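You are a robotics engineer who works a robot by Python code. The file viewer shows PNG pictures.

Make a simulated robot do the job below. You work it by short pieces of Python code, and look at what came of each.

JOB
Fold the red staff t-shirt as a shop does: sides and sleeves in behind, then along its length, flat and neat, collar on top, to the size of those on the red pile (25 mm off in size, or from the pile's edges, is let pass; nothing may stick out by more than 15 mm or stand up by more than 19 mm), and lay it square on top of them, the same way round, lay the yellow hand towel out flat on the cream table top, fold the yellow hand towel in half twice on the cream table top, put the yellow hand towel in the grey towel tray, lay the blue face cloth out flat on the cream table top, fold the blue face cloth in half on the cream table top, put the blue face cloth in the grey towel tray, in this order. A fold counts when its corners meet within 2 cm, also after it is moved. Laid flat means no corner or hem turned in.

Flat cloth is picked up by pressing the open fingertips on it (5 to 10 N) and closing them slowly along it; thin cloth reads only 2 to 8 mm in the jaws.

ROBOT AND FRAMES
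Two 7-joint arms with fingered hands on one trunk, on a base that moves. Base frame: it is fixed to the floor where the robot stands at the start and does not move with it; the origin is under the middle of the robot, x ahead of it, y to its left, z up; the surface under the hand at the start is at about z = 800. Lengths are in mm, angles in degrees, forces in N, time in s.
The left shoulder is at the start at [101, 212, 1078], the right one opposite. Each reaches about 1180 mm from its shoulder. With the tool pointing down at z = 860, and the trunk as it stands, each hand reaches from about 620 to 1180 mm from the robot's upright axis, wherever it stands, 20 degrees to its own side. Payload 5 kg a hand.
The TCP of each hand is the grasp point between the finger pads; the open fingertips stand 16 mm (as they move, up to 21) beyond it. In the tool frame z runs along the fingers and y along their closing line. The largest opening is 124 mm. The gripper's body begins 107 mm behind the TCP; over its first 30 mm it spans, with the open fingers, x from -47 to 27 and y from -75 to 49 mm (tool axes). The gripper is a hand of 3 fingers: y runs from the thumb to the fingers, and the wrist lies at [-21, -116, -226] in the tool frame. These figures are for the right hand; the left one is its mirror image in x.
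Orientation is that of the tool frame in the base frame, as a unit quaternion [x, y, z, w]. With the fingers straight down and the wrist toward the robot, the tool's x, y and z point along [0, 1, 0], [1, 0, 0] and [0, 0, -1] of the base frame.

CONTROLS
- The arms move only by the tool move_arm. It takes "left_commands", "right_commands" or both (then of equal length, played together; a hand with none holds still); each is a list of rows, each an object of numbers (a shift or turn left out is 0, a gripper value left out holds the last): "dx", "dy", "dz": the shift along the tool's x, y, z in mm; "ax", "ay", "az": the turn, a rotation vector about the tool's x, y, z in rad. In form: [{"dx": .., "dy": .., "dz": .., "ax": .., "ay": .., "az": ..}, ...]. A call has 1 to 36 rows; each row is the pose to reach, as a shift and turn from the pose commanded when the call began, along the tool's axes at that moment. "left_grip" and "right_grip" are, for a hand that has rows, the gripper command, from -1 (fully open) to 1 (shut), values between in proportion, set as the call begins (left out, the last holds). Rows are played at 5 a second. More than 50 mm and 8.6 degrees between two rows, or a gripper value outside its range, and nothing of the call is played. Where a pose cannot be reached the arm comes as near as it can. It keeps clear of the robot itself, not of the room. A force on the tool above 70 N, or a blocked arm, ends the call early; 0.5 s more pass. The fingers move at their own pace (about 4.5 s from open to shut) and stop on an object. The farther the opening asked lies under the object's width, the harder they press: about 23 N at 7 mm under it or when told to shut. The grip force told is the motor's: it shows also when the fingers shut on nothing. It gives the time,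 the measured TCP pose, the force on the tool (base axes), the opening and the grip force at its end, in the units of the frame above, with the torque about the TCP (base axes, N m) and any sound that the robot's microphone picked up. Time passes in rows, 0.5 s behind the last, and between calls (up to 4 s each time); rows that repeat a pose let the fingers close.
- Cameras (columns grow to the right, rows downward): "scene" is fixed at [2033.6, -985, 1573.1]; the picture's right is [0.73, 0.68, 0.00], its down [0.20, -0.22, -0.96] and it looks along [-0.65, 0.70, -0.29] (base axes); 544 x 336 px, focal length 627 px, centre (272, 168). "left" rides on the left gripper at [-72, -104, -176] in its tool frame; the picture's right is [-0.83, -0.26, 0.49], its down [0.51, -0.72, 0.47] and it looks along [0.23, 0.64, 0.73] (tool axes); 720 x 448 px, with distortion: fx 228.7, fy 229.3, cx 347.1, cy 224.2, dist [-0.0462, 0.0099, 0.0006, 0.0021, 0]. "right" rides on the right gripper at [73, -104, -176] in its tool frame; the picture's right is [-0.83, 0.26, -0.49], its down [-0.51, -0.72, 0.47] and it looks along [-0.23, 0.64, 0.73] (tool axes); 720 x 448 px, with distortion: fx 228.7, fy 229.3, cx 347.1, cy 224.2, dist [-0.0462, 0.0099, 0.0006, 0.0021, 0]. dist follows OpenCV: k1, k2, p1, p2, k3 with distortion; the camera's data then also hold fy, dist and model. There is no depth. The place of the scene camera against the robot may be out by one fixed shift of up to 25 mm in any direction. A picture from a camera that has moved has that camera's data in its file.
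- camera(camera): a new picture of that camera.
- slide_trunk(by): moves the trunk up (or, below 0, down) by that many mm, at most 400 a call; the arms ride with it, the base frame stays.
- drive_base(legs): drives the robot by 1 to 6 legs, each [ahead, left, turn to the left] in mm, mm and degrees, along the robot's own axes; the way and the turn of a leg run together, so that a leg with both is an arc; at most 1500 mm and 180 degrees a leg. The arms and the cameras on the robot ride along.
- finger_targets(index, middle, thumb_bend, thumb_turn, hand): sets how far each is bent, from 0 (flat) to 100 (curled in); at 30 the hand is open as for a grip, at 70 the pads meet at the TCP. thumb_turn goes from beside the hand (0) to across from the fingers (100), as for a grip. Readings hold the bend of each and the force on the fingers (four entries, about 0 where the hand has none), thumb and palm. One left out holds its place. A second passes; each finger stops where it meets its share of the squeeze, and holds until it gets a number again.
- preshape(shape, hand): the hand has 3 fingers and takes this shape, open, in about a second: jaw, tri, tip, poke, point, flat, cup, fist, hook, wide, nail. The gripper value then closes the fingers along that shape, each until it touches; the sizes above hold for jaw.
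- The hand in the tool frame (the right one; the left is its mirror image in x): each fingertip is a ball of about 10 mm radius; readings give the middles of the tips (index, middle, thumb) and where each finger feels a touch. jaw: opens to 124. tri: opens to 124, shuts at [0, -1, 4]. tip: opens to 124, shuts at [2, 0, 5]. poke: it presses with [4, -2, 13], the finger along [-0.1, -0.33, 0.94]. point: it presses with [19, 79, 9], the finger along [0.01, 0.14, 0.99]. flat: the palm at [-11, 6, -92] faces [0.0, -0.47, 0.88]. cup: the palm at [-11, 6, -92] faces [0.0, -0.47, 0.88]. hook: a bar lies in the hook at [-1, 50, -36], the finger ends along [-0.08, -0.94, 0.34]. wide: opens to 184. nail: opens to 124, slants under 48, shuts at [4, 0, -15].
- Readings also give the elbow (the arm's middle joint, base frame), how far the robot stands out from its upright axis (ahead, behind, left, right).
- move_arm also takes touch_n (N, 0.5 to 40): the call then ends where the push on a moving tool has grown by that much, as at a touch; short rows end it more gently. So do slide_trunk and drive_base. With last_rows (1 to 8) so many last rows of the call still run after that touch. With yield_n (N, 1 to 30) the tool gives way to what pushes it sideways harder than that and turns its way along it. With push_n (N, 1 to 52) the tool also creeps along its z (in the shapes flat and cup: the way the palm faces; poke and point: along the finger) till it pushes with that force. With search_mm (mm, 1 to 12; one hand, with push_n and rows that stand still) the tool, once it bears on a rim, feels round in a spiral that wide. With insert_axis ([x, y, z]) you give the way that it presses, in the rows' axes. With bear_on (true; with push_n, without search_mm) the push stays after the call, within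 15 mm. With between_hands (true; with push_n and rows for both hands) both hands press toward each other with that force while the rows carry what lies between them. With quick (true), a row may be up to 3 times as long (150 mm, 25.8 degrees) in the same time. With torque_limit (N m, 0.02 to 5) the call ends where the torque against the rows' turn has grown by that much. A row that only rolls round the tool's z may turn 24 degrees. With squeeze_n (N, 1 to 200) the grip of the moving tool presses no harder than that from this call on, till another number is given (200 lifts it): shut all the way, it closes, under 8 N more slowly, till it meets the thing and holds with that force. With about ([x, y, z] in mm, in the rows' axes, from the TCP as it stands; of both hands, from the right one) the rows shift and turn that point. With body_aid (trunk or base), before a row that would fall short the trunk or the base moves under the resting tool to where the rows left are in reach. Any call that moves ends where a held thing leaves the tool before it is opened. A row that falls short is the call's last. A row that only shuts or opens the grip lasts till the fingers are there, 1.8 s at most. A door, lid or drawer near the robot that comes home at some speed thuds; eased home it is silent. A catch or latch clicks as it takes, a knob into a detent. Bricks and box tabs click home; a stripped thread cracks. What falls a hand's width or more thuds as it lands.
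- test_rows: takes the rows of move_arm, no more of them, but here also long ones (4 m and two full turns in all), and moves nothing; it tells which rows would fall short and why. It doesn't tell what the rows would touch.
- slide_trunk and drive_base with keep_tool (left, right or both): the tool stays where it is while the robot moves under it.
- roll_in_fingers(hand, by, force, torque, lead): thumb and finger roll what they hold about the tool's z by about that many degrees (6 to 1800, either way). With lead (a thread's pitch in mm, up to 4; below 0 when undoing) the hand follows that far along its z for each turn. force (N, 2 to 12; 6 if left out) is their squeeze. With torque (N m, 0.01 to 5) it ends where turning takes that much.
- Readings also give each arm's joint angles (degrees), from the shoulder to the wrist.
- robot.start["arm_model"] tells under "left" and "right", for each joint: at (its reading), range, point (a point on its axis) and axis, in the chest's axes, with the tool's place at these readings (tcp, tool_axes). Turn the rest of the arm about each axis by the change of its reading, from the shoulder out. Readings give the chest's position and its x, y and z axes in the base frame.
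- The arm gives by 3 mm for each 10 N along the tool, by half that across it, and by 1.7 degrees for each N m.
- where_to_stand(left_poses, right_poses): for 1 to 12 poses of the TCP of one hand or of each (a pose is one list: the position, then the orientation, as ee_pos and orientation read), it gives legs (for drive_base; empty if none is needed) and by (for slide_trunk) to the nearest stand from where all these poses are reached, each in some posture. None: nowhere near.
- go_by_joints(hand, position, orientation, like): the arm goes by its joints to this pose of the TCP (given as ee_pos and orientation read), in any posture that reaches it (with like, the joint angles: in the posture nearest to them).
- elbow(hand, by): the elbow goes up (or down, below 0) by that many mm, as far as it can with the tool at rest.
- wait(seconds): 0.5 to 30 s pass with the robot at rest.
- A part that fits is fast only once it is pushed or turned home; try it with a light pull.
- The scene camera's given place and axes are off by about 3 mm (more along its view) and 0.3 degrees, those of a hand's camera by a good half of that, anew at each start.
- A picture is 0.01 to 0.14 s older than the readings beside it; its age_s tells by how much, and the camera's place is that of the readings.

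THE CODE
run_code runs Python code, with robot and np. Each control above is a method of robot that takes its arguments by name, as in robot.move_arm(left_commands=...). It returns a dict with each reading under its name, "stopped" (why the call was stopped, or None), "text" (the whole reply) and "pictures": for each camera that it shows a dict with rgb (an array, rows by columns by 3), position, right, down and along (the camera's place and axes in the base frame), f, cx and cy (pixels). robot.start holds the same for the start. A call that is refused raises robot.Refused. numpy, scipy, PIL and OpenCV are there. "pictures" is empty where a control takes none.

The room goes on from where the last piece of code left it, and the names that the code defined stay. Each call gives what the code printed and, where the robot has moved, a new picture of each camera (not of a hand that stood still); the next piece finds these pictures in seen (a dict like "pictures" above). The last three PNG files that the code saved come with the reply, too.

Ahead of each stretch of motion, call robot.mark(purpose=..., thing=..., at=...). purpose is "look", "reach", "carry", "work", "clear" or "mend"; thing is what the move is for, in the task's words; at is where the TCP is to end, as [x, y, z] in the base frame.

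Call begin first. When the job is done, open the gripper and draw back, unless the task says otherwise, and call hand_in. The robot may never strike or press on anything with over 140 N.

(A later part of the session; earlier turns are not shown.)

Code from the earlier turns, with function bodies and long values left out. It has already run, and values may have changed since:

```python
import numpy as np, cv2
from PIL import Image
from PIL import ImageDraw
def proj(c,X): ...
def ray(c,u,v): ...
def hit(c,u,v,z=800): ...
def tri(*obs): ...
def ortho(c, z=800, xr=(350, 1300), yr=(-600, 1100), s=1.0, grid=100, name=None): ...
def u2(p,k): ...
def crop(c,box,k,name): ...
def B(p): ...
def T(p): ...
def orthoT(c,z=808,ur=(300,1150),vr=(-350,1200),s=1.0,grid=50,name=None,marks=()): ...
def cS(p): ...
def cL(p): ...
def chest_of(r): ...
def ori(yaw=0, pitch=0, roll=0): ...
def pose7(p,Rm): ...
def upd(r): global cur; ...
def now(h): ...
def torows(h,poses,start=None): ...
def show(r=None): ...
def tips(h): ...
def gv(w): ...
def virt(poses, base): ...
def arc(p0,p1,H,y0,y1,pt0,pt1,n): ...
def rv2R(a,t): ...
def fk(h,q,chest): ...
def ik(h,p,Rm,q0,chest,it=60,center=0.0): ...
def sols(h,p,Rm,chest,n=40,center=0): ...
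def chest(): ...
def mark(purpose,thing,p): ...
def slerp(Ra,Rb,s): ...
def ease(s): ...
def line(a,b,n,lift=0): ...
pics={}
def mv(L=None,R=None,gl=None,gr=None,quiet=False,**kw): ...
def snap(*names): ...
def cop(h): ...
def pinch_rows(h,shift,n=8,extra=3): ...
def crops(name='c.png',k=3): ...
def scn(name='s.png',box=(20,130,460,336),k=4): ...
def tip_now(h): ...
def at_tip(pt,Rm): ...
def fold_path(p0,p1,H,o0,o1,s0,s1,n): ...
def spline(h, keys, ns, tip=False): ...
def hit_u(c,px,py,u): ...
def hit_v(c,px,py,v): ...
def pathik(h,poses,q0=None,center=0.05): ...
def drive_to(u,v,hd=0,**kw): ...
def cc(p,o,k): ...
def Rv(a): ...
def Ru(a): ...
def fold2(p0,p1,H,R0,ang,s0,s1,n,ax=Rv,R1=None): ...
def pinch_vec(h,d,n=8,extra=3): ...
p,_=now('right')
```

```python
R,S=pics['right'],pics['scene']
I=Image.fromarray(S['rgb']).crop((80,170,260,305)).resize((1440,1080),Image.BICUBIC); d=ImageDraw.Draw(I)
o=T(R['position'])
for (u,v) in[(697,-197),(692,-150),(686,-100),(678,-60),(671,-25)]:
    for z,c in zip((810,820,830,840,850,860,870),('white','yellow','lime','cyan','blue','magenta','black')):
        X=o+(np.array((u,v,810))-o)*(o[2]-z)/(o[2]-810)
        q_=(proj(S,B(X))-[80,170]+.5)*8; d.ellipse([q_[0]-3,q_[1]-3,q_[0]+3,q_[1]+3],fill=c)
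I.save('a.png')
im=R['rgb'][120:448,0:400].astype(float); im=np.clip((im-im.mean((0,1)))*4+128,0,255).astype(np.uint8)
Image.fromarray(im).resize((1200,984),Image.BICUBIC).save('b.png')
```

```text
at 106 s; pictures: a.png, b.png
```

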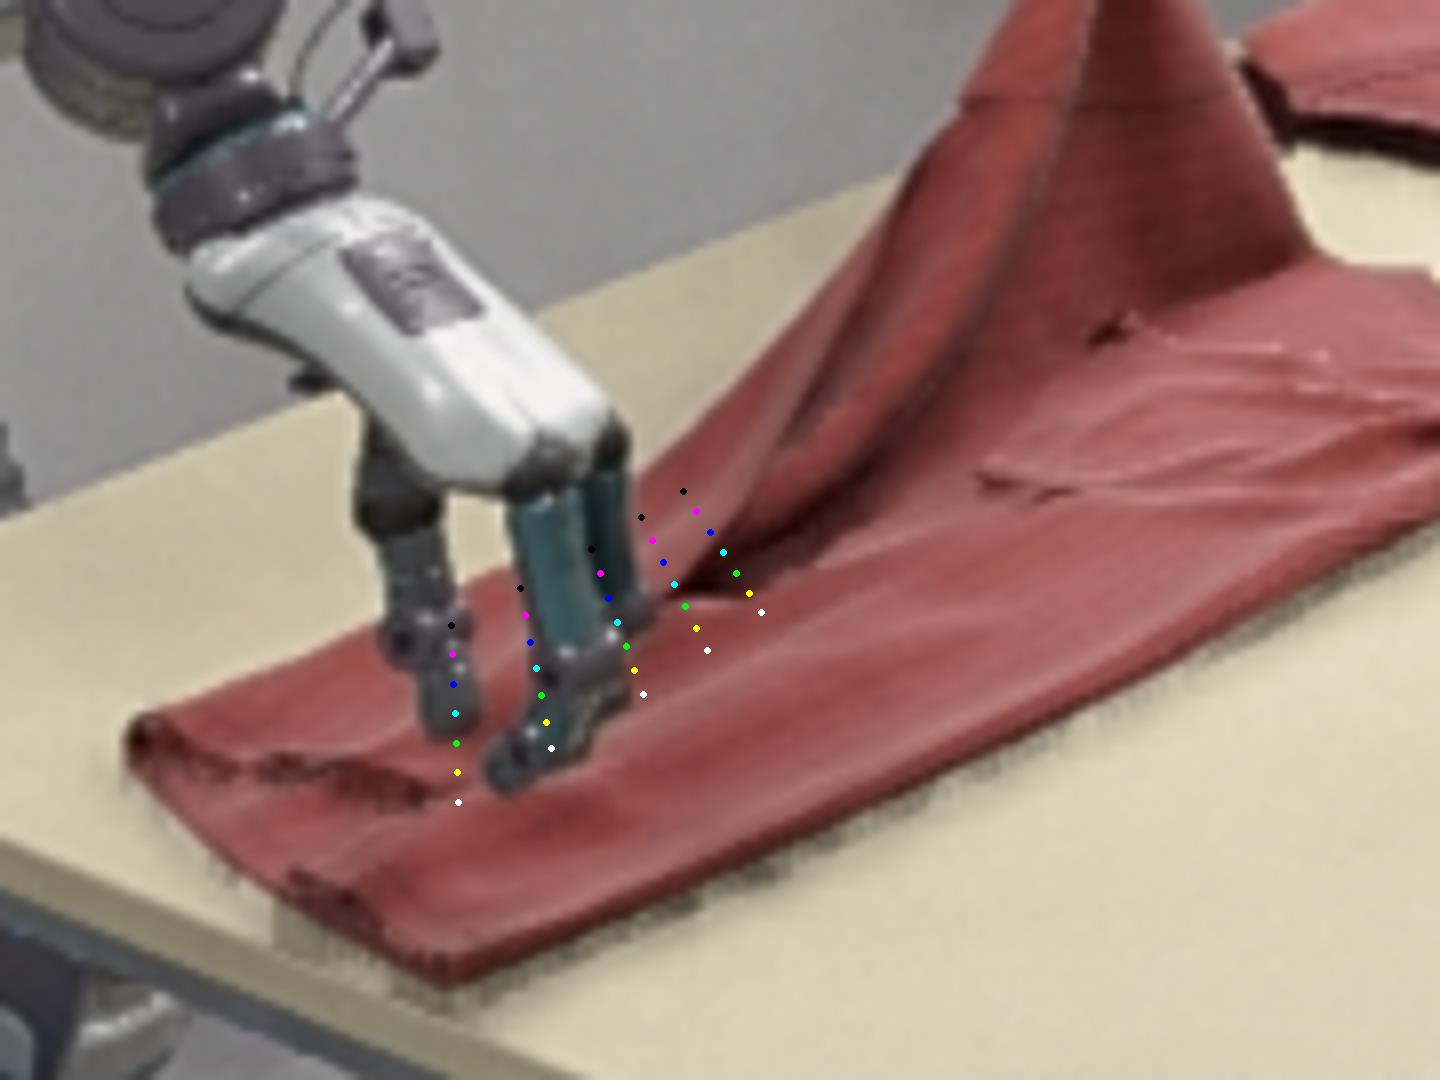

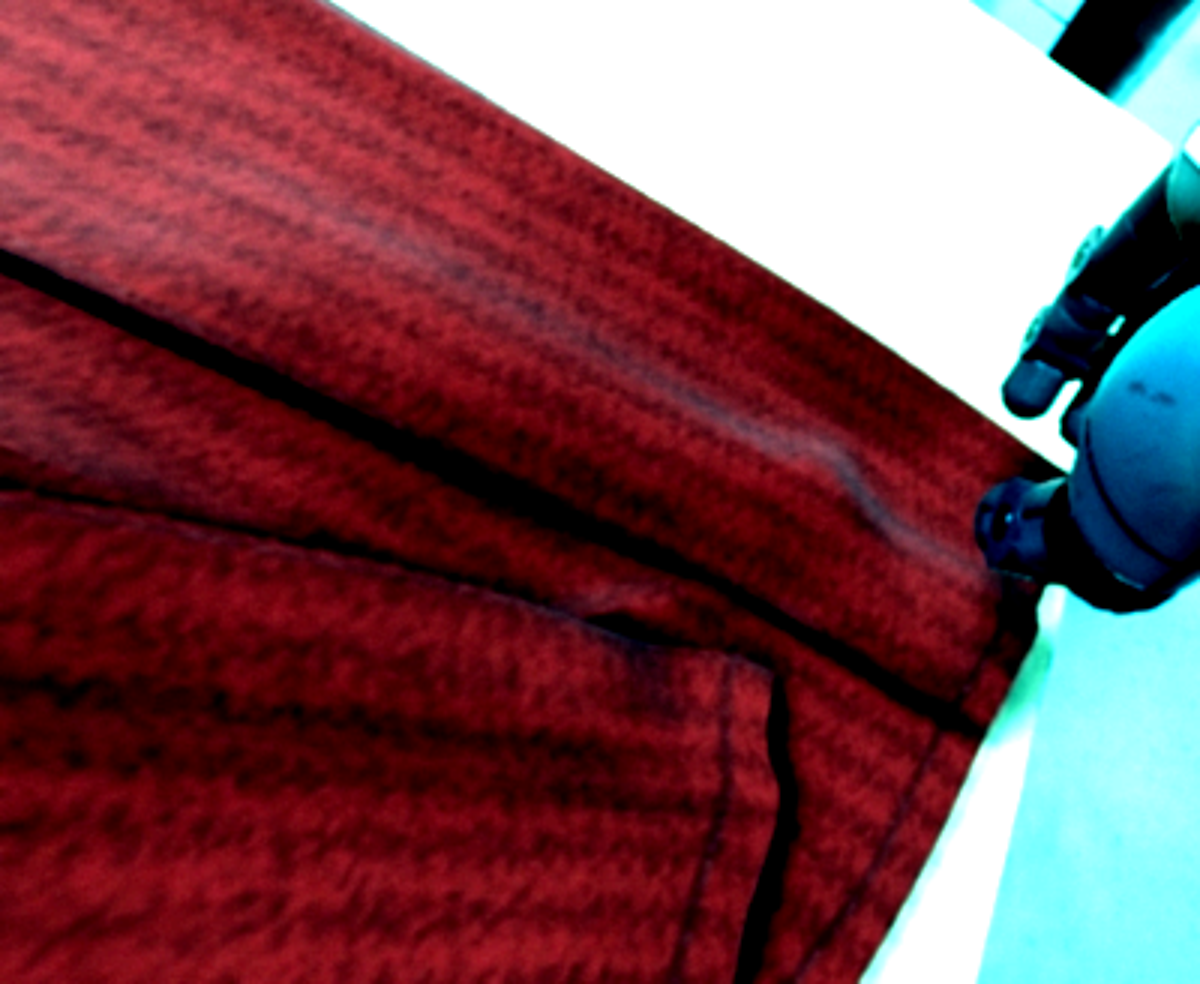

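```python
a=[]
for t in np.linspace(0,1,17)[1:]:
    k=ease(t); an=np.radians(93-(93-12)*k)
    a.append(at_tip((590+196*np.cos(an),258-6*k,812+196*np.sin(an)),Rv(15*k)@ori(-90+15*k)))
b=line(now('right'),((590,-170,960),ori(5,0)),16,lift=20)
print(robot.test_rows(left_commands=torows('left',a))['text'][:200])
r=mv(a,b)
snap()
orthoT(pics['left'],z=814,ur=(480,920),vr=(-330,480),s=1.7,name='a.png',marks=tips('left'))
orthoT(pics['right'],z=812,ur=(480,920),vr=(-330,480),s=1.7,name='b.png',marks=tips('right'))
crop(pics['scene'],(70,185,310,305),7,'c.png')
```

```text
every row is in reach
left fingertips at the last pose, as now bent (base frame): [[737.0, 343.0, 862.0], [761.0, 351.0, 855.0], [743.0, 358.0, 861.0]]
t 110.0 stopped: None
  left [785.  252.7 863.7] F [-0.3, 0.1, -0.2] w 0.0 g 22.5 q [94, 39, -77, 64, 111, -74, -54] elb [ 420.  515. 1146.]
  right [ 589.8 -169.8  959.3] F [0.2, 0.2, 0.4] w 24.3 g 0.1 q [112, 63, -100, 132, 45, -68, 75] elb [ 292. -595. 1257.]
at 110 s; pictures: scene, right, left, a.png, b.png, c.png
```

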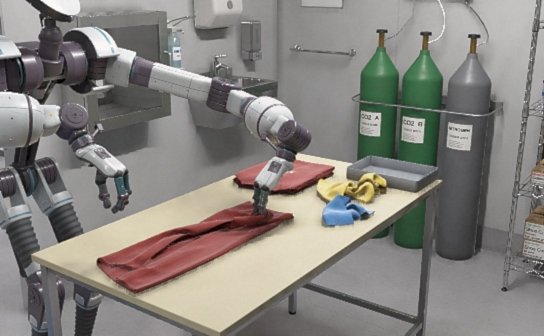

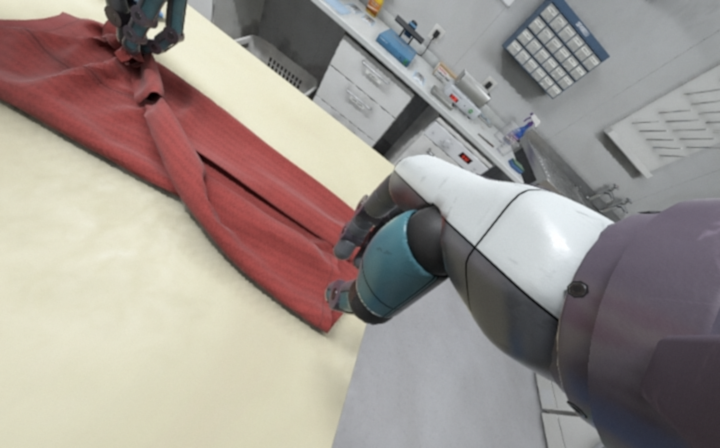

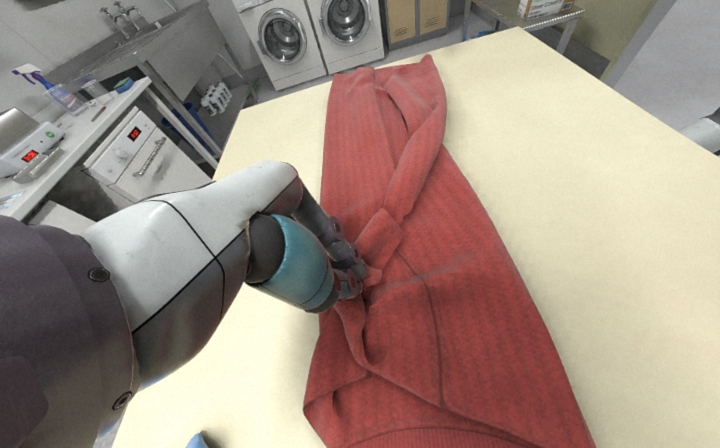

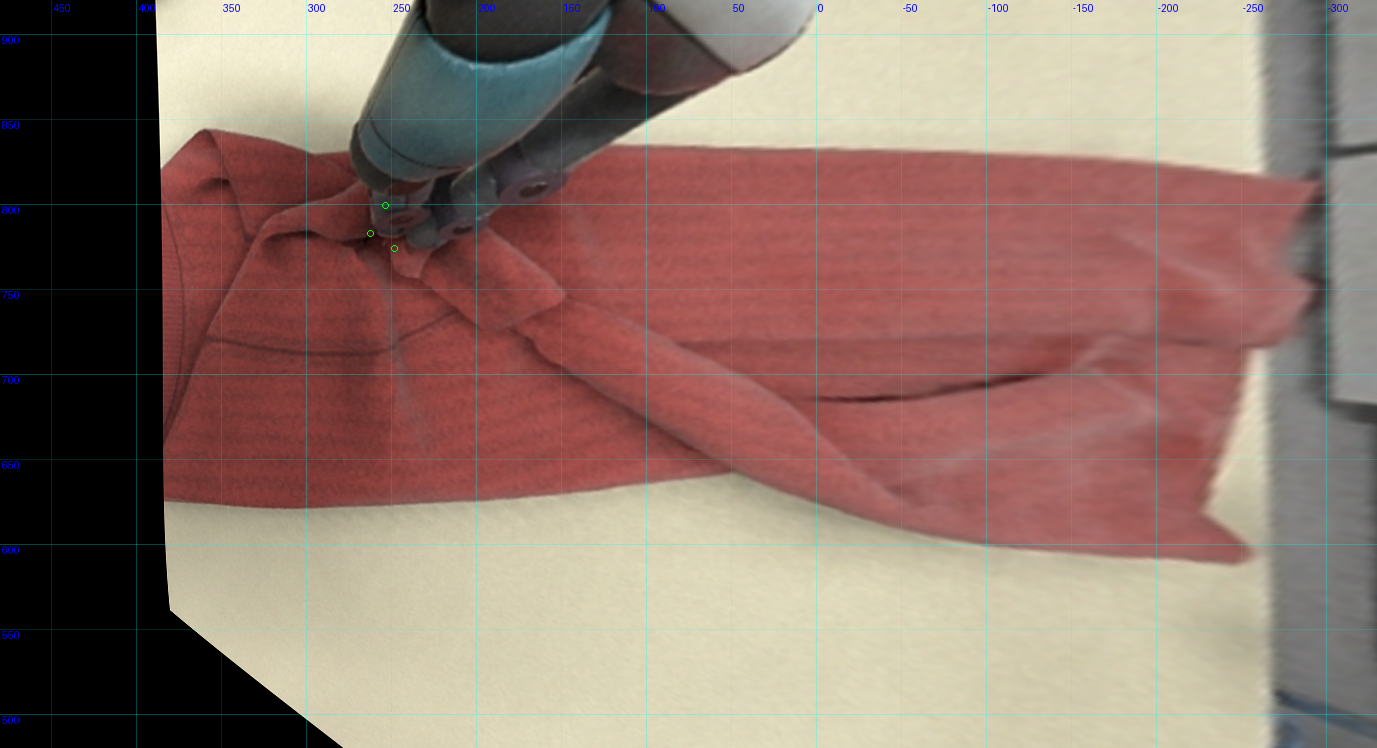

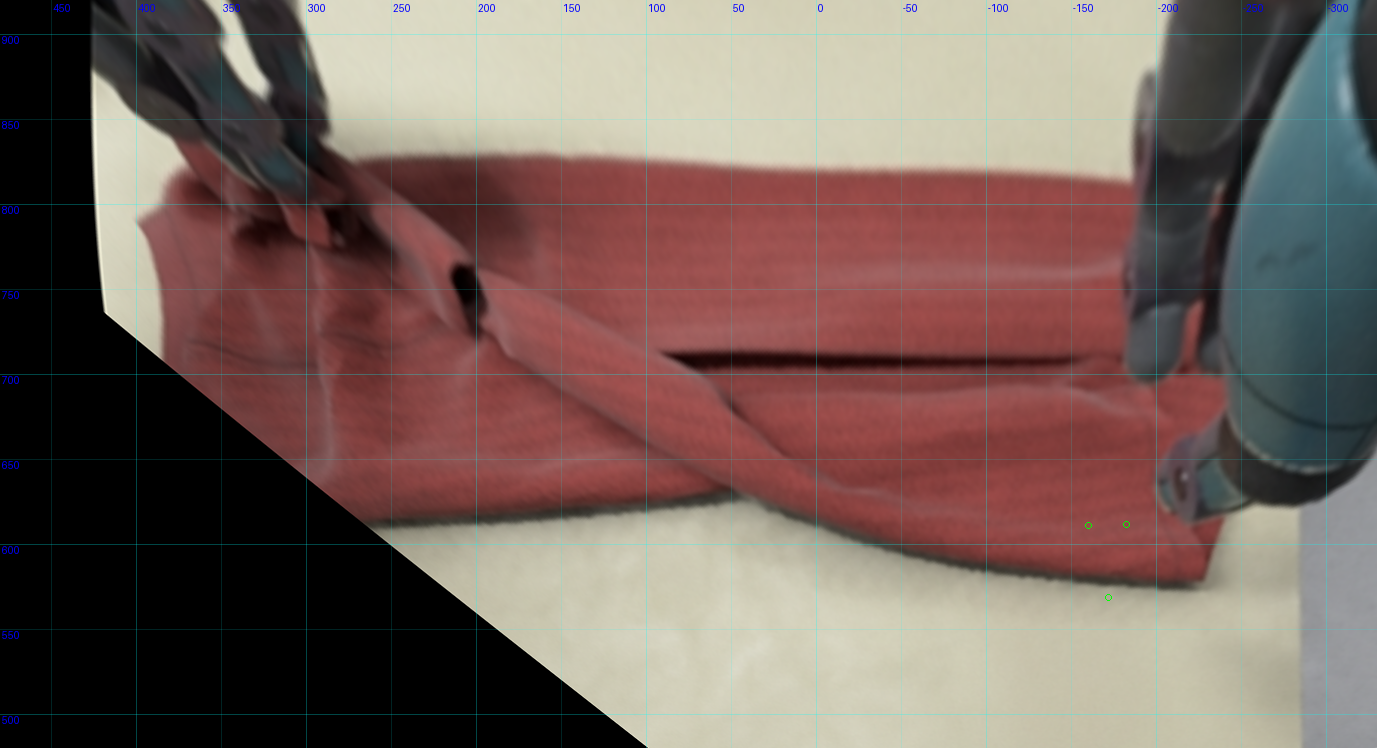

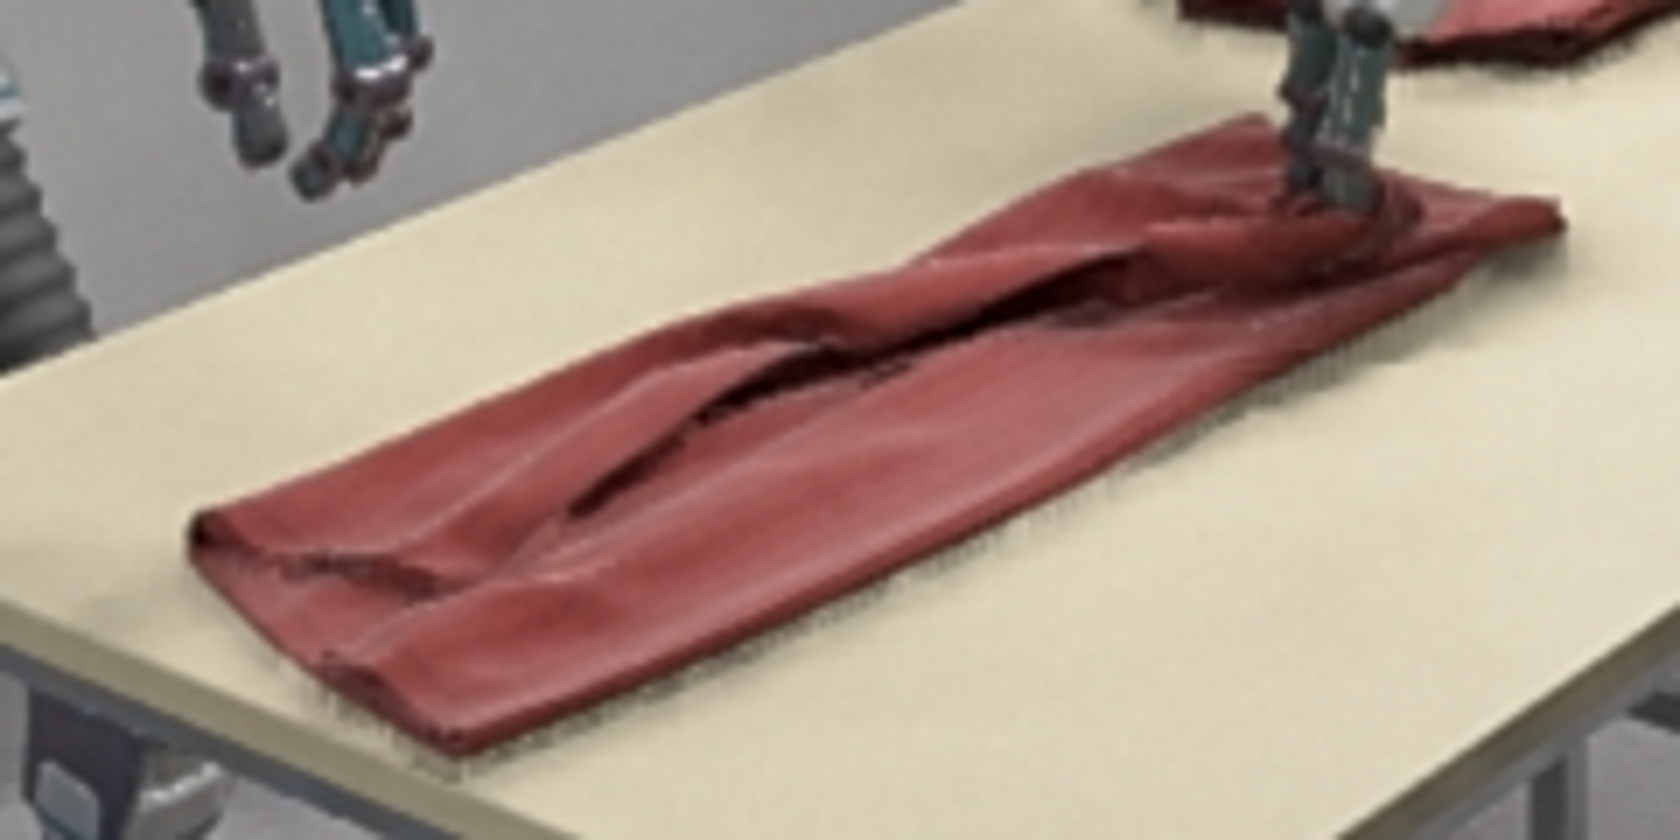

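```python
def enh(c,box,k,name,g=2.5):
    im=c['rgb'][box[1]:box[3],box[0]:box[2]].astype(float); red=(im[...,0]>im[...,1]*1.3)
    y=im.sum(2); m=np.median(y[red]) if red.any() else y.mean()
    o=np.clip(128+(y-m)/m*128*g,0,255).astype(np.uint8)
    I=Image.fromarray(o).convert('RGB'); I=I.resize((I.width*k,I.height*k),Image.BICUBIC); I.save(name); return I
enh(pics['left'],(310,40,470,200),6,'a.png',3)
enh(pics['right'],(130,130,370,340),5,'b.png',4)
crop(pics['scene'],(90,215,220,300),11,'c.png')
```

```text
at 110 s; pictures: a.png, b.png, c.png
```

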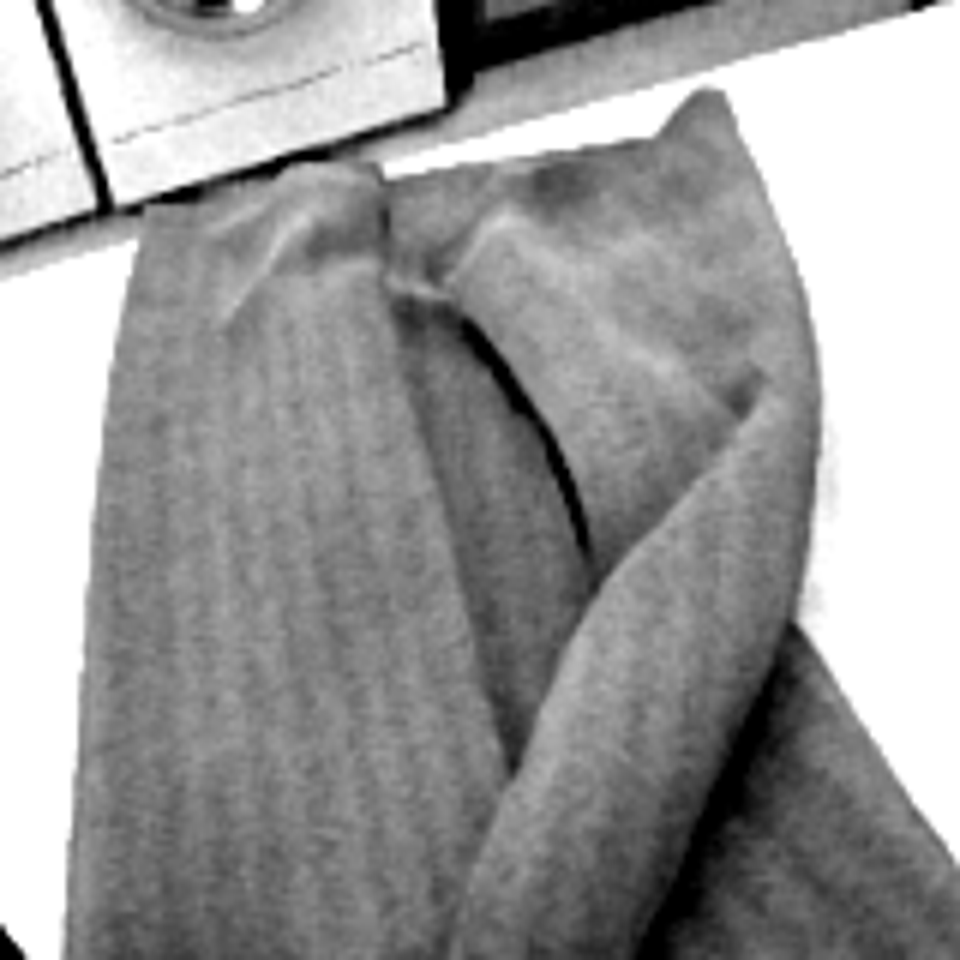

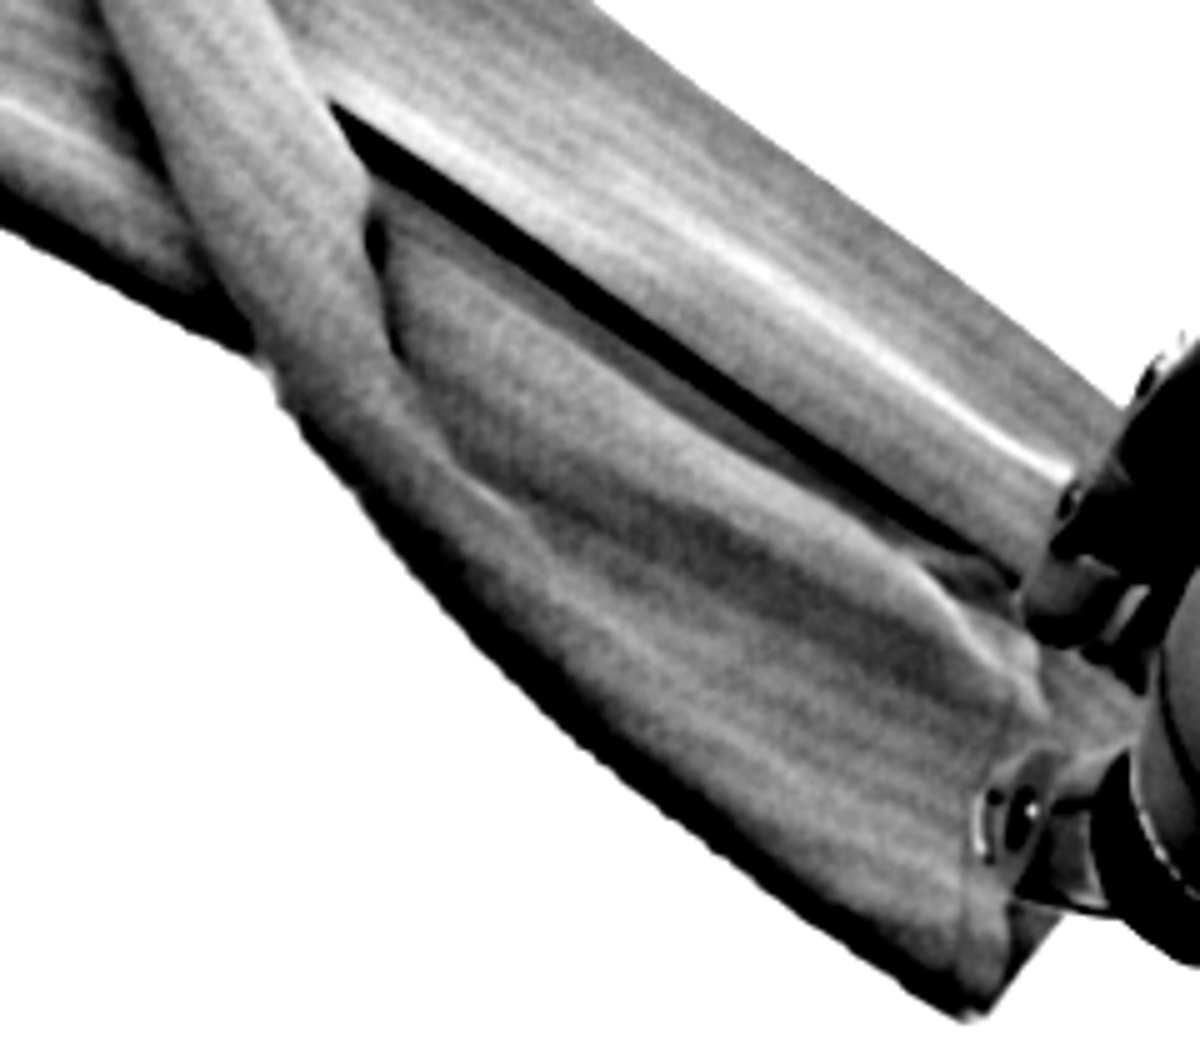

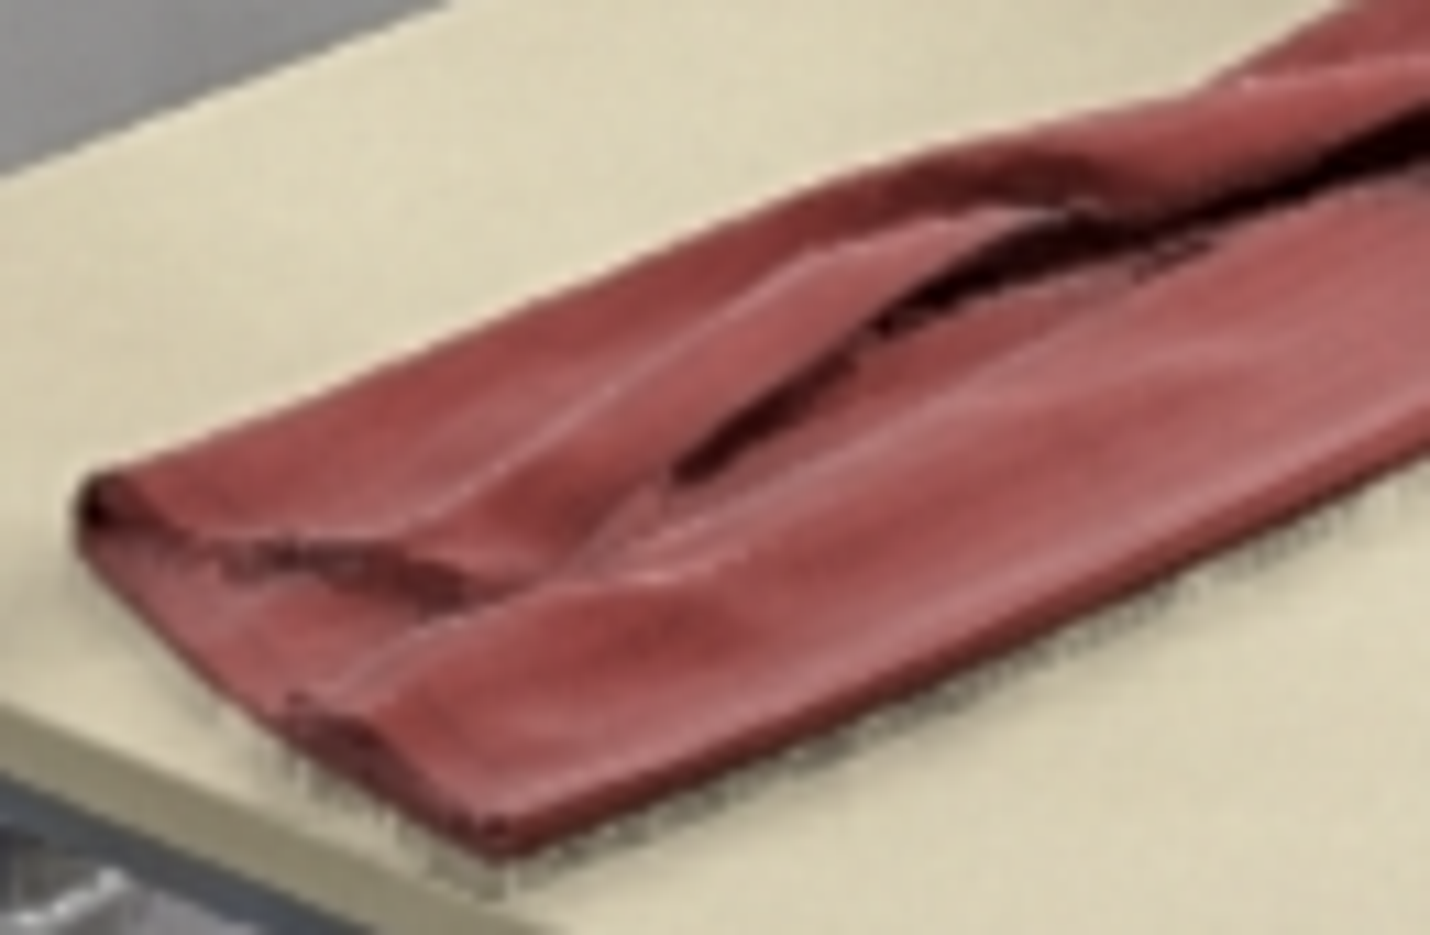

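```python
def curve_tri(c1,p1,c2,curve):
    curve=np.array(curve,float); s=np.linspace(0,len(curve)-1,80)
    cu=np.c_[np.interp(s,range(len(curve)),curve[:,0]),np.interp(s,range(len(curve)),curve[:,1])]
    best=min((tri((c1,*p1),(c2,*q_)) for q_ in cu),key=lambda x:x[1][0]); return T(best[0]).round(0),best[1][0]
L,R,S=pics['left'],pics['right'],pics['scene']
edgeS=[cc(p_,(90,215),11) for p_ in[(570,570),(670,470),(850,340),(1000,240),(1080,210)]]
crestS=[cc(p_,(90,215),11) for p_ in[(400,530),(560,420),(780,270),(900,230),(1020,207)]]
edgeL=[cc(p_,(310,40),6) for p_ in[(435,280),(467,315),(515,370),(555,435),(592,550)]]
for p_ in edgeL: print('L-S',curve_tri(L,p_,S,edgeS))
for p_ in[(900,545),(800,495),(700,430),(600,360)]: print('R-L',curve_tri(R,cc(p_,(130,130),5),L,edgeL),'R-S',curve_tri(R,cc(p_,(130,130),5),S,edgeS))
```

```text
L-S (array([710., -99., 847.]), np.float64(0.0))
L-S (array([704., -76., 846.]), np.float64(0.1))
L-S (array([695., -44., 844.]), np.float64(0.1))
L-S (array([690., -10., 843.]), np.float64(0.1))
L-S (array([684.,  23., 833.]), np.float64(4.6))
R-L (array([ 697., -138.,  810.]), np.float64(0.0)) R-S (array([ 689., -137.,  822.]), np.float64(0.3))
R-L (array([ 690., -101.,  812.]), np.float64(0.2)) R-S (array([ 682., -101.,  824.]), np.float64(0.4))
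R-L (array([686., -64., 817.]), np.float64(0.0)) R-S (array([679., -65., 828.]), np.float64(0.2))
R-L (array([685., -27., 819.]), np.float64(0.1)) R-S (array([677., -30., 832.]), np.float64(0.2))
at 110 s; pictures: none, as the robot has not moved
```

```python
mark('mend','red staff t-shirt, open the rumpled near side again',(672,-88,827))
r=mv(None,spline('right',[((668,-92,865),ori(0,0)),((671,-88,827),ori(0,0))],[5,4]),None,gv(36),quiet=True)
r=mv(None,[now('right')]*8,None,1,quiet=True)
r=mv(None,line(now('right'),((662,-105,858),ori(0,0)),4))
snap()
enh(pics['right'],(60,100,420,440),3,'b.png',3)
crop(pics['scene'],(90,215,220,300),11,'c.png')
```

```text
t 117.3 stopped: None
  left [784.8 252.2 864.5] F [-0.4, -0.3, -0.2] w 0.0 g 22.5 q [94, 40, -77, 64, 111, -74, -53] elb [ 420.  516. 1146.]
  right [ 662.3 -105.5  858.3] F [0.4, 1.1, -0.1] w 0.0 g 22.8 q [104, 49, -102, 118, 36, -68, 84] elb [ 383. -520. 1204.]
at 118 s; pictures: scene, right, b.png, c.png
```

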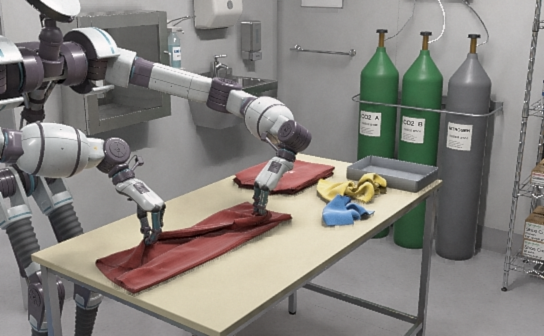

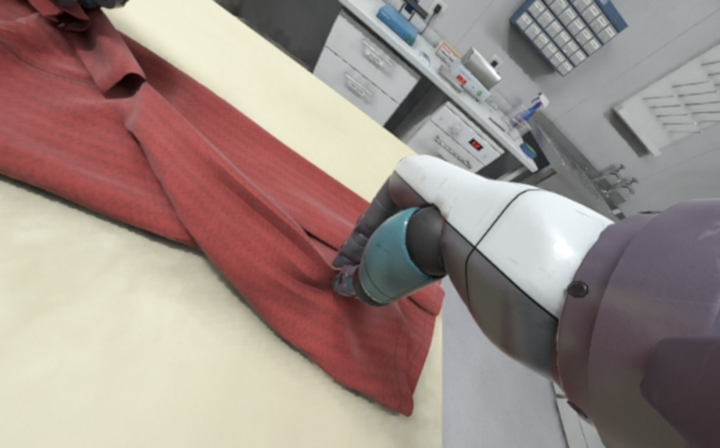

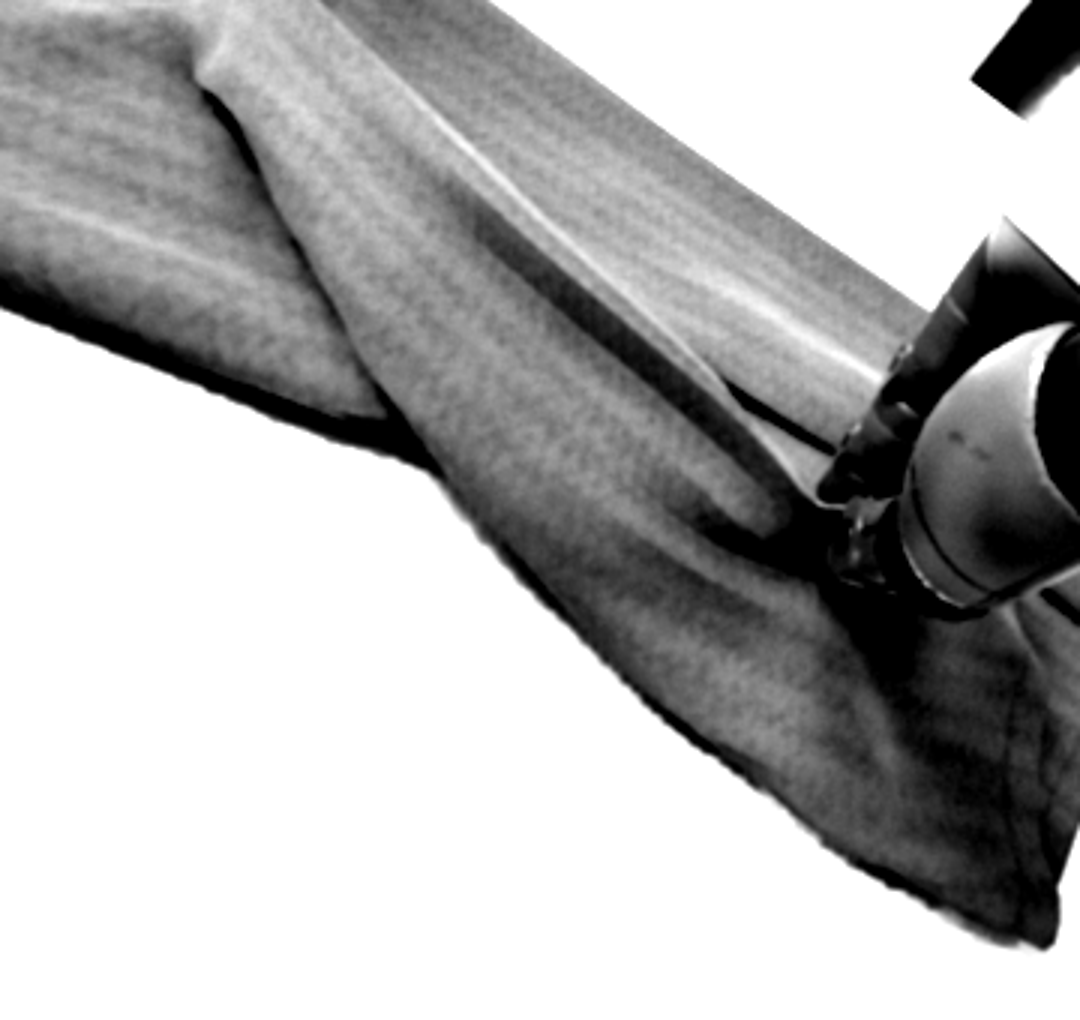

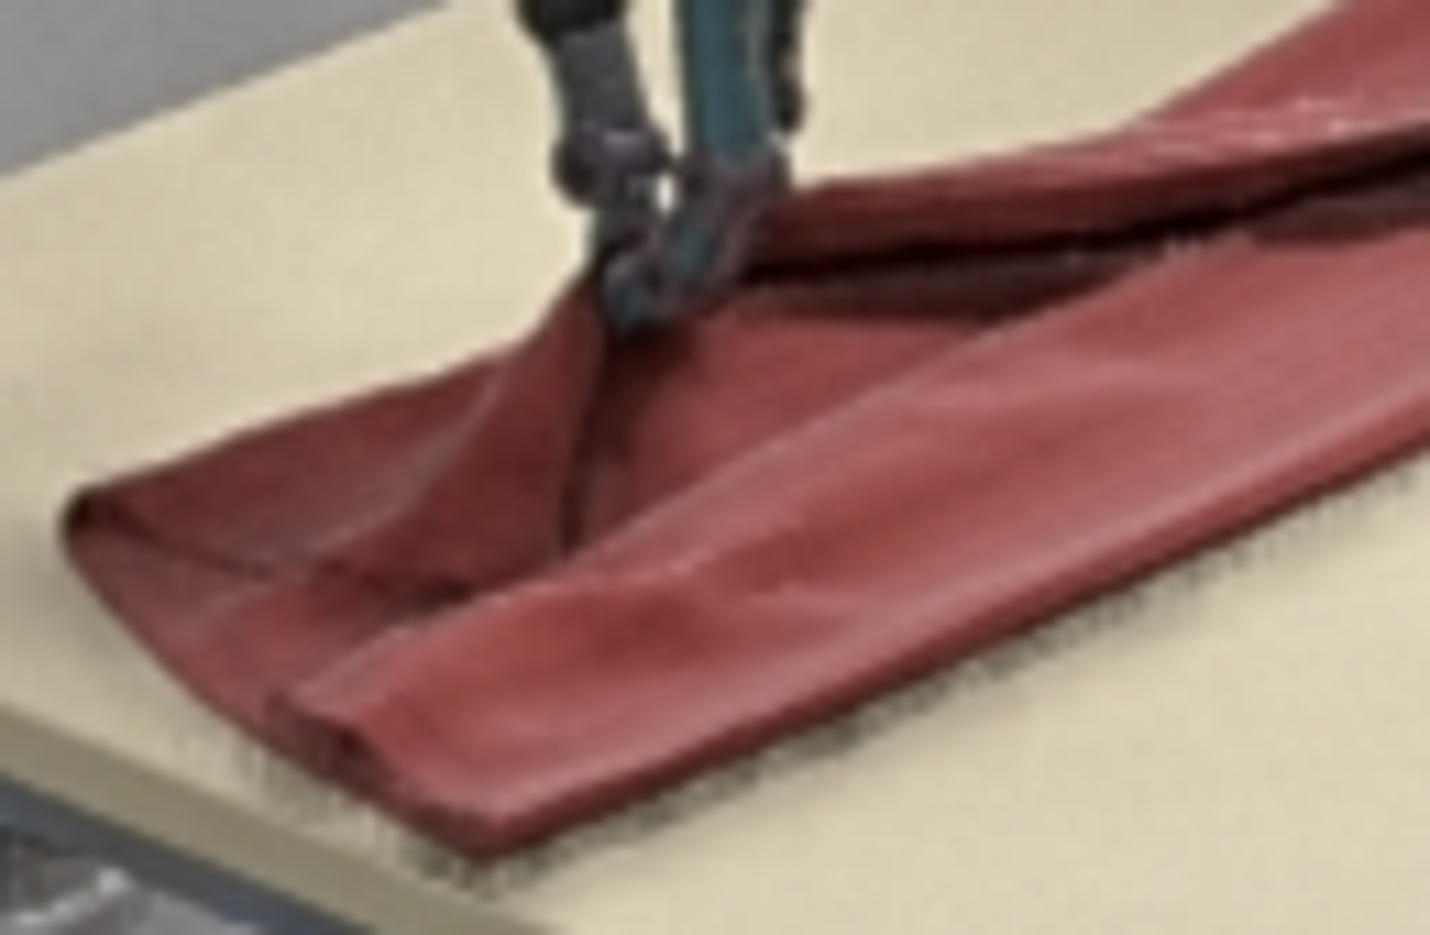

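```python
a=spline('left',[at_tip((715,245,920),Rv(8)@ori(-80)),at_tip((600,238,950),ori(-85)),at_tip((490,236,905),Rv(-8)@ori(-88)),at_tip((445,236,835),Rv(-15)@ori(-90))],[5,5,5,5])
b=spline('right',[at_tip((632,-117,872),ori(0)),at_tip((580,-126,885),ori(0)),at_tip((515,-132,862),ori(0,3)),at_tip((485,-134,826),ori(0,5))],[5,5,5,5])
print(robot.test_rows(left_commands=torows('left',a),right_commands=torows('right',b))['text'][:200])
print([round(np.linalg.norm(x[0]-y[0])) for x,y in zip(a,b)])
r=mv(a,b)
snap(); scn()
orthoT(pics['left'],z=808,ur=(330,920),vr=(-330,480),s=1.7,name='a.png',marks=tips('left'))
orthoT(pics['right'],z=806,ur=(330,920),vr=(-330,480),s=1.7,name='b.png',marks=tips('right'))
```

```text
every row is in reach
left fingertips at the last pose, as now bent (base frame): [[399.0, 287.0, 840.0], [426.0, 288.0, 847.0], [409.0, 301.0, 844.0]]
right fingertips at the last pose, as now bent (
[378, 377, 376, 376, 375, 374, 372, 371, 370, 370, 370, 371, 371, 371, 371, 372, 372, 372, 372, 372]
t 122.3 stopped: None
  left [441.5 237.3 847.7] F [0.3, -0.2, -0.3] w 0.0 g 22.8 q [78, 78, -83, 134, 77, -37, -43] elb [ 162.  700. 1198.]
  right [ 484.  -133.   838.2] F [0.7, 0.3, 0.4] w 0.0 g 23.0 q [95, 59, -109, 141, 13, -79, 98] elb [ 302. -577. 1174.]
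at 122 s; pictures: scene, right, left, s.png, a.png, b.png
```

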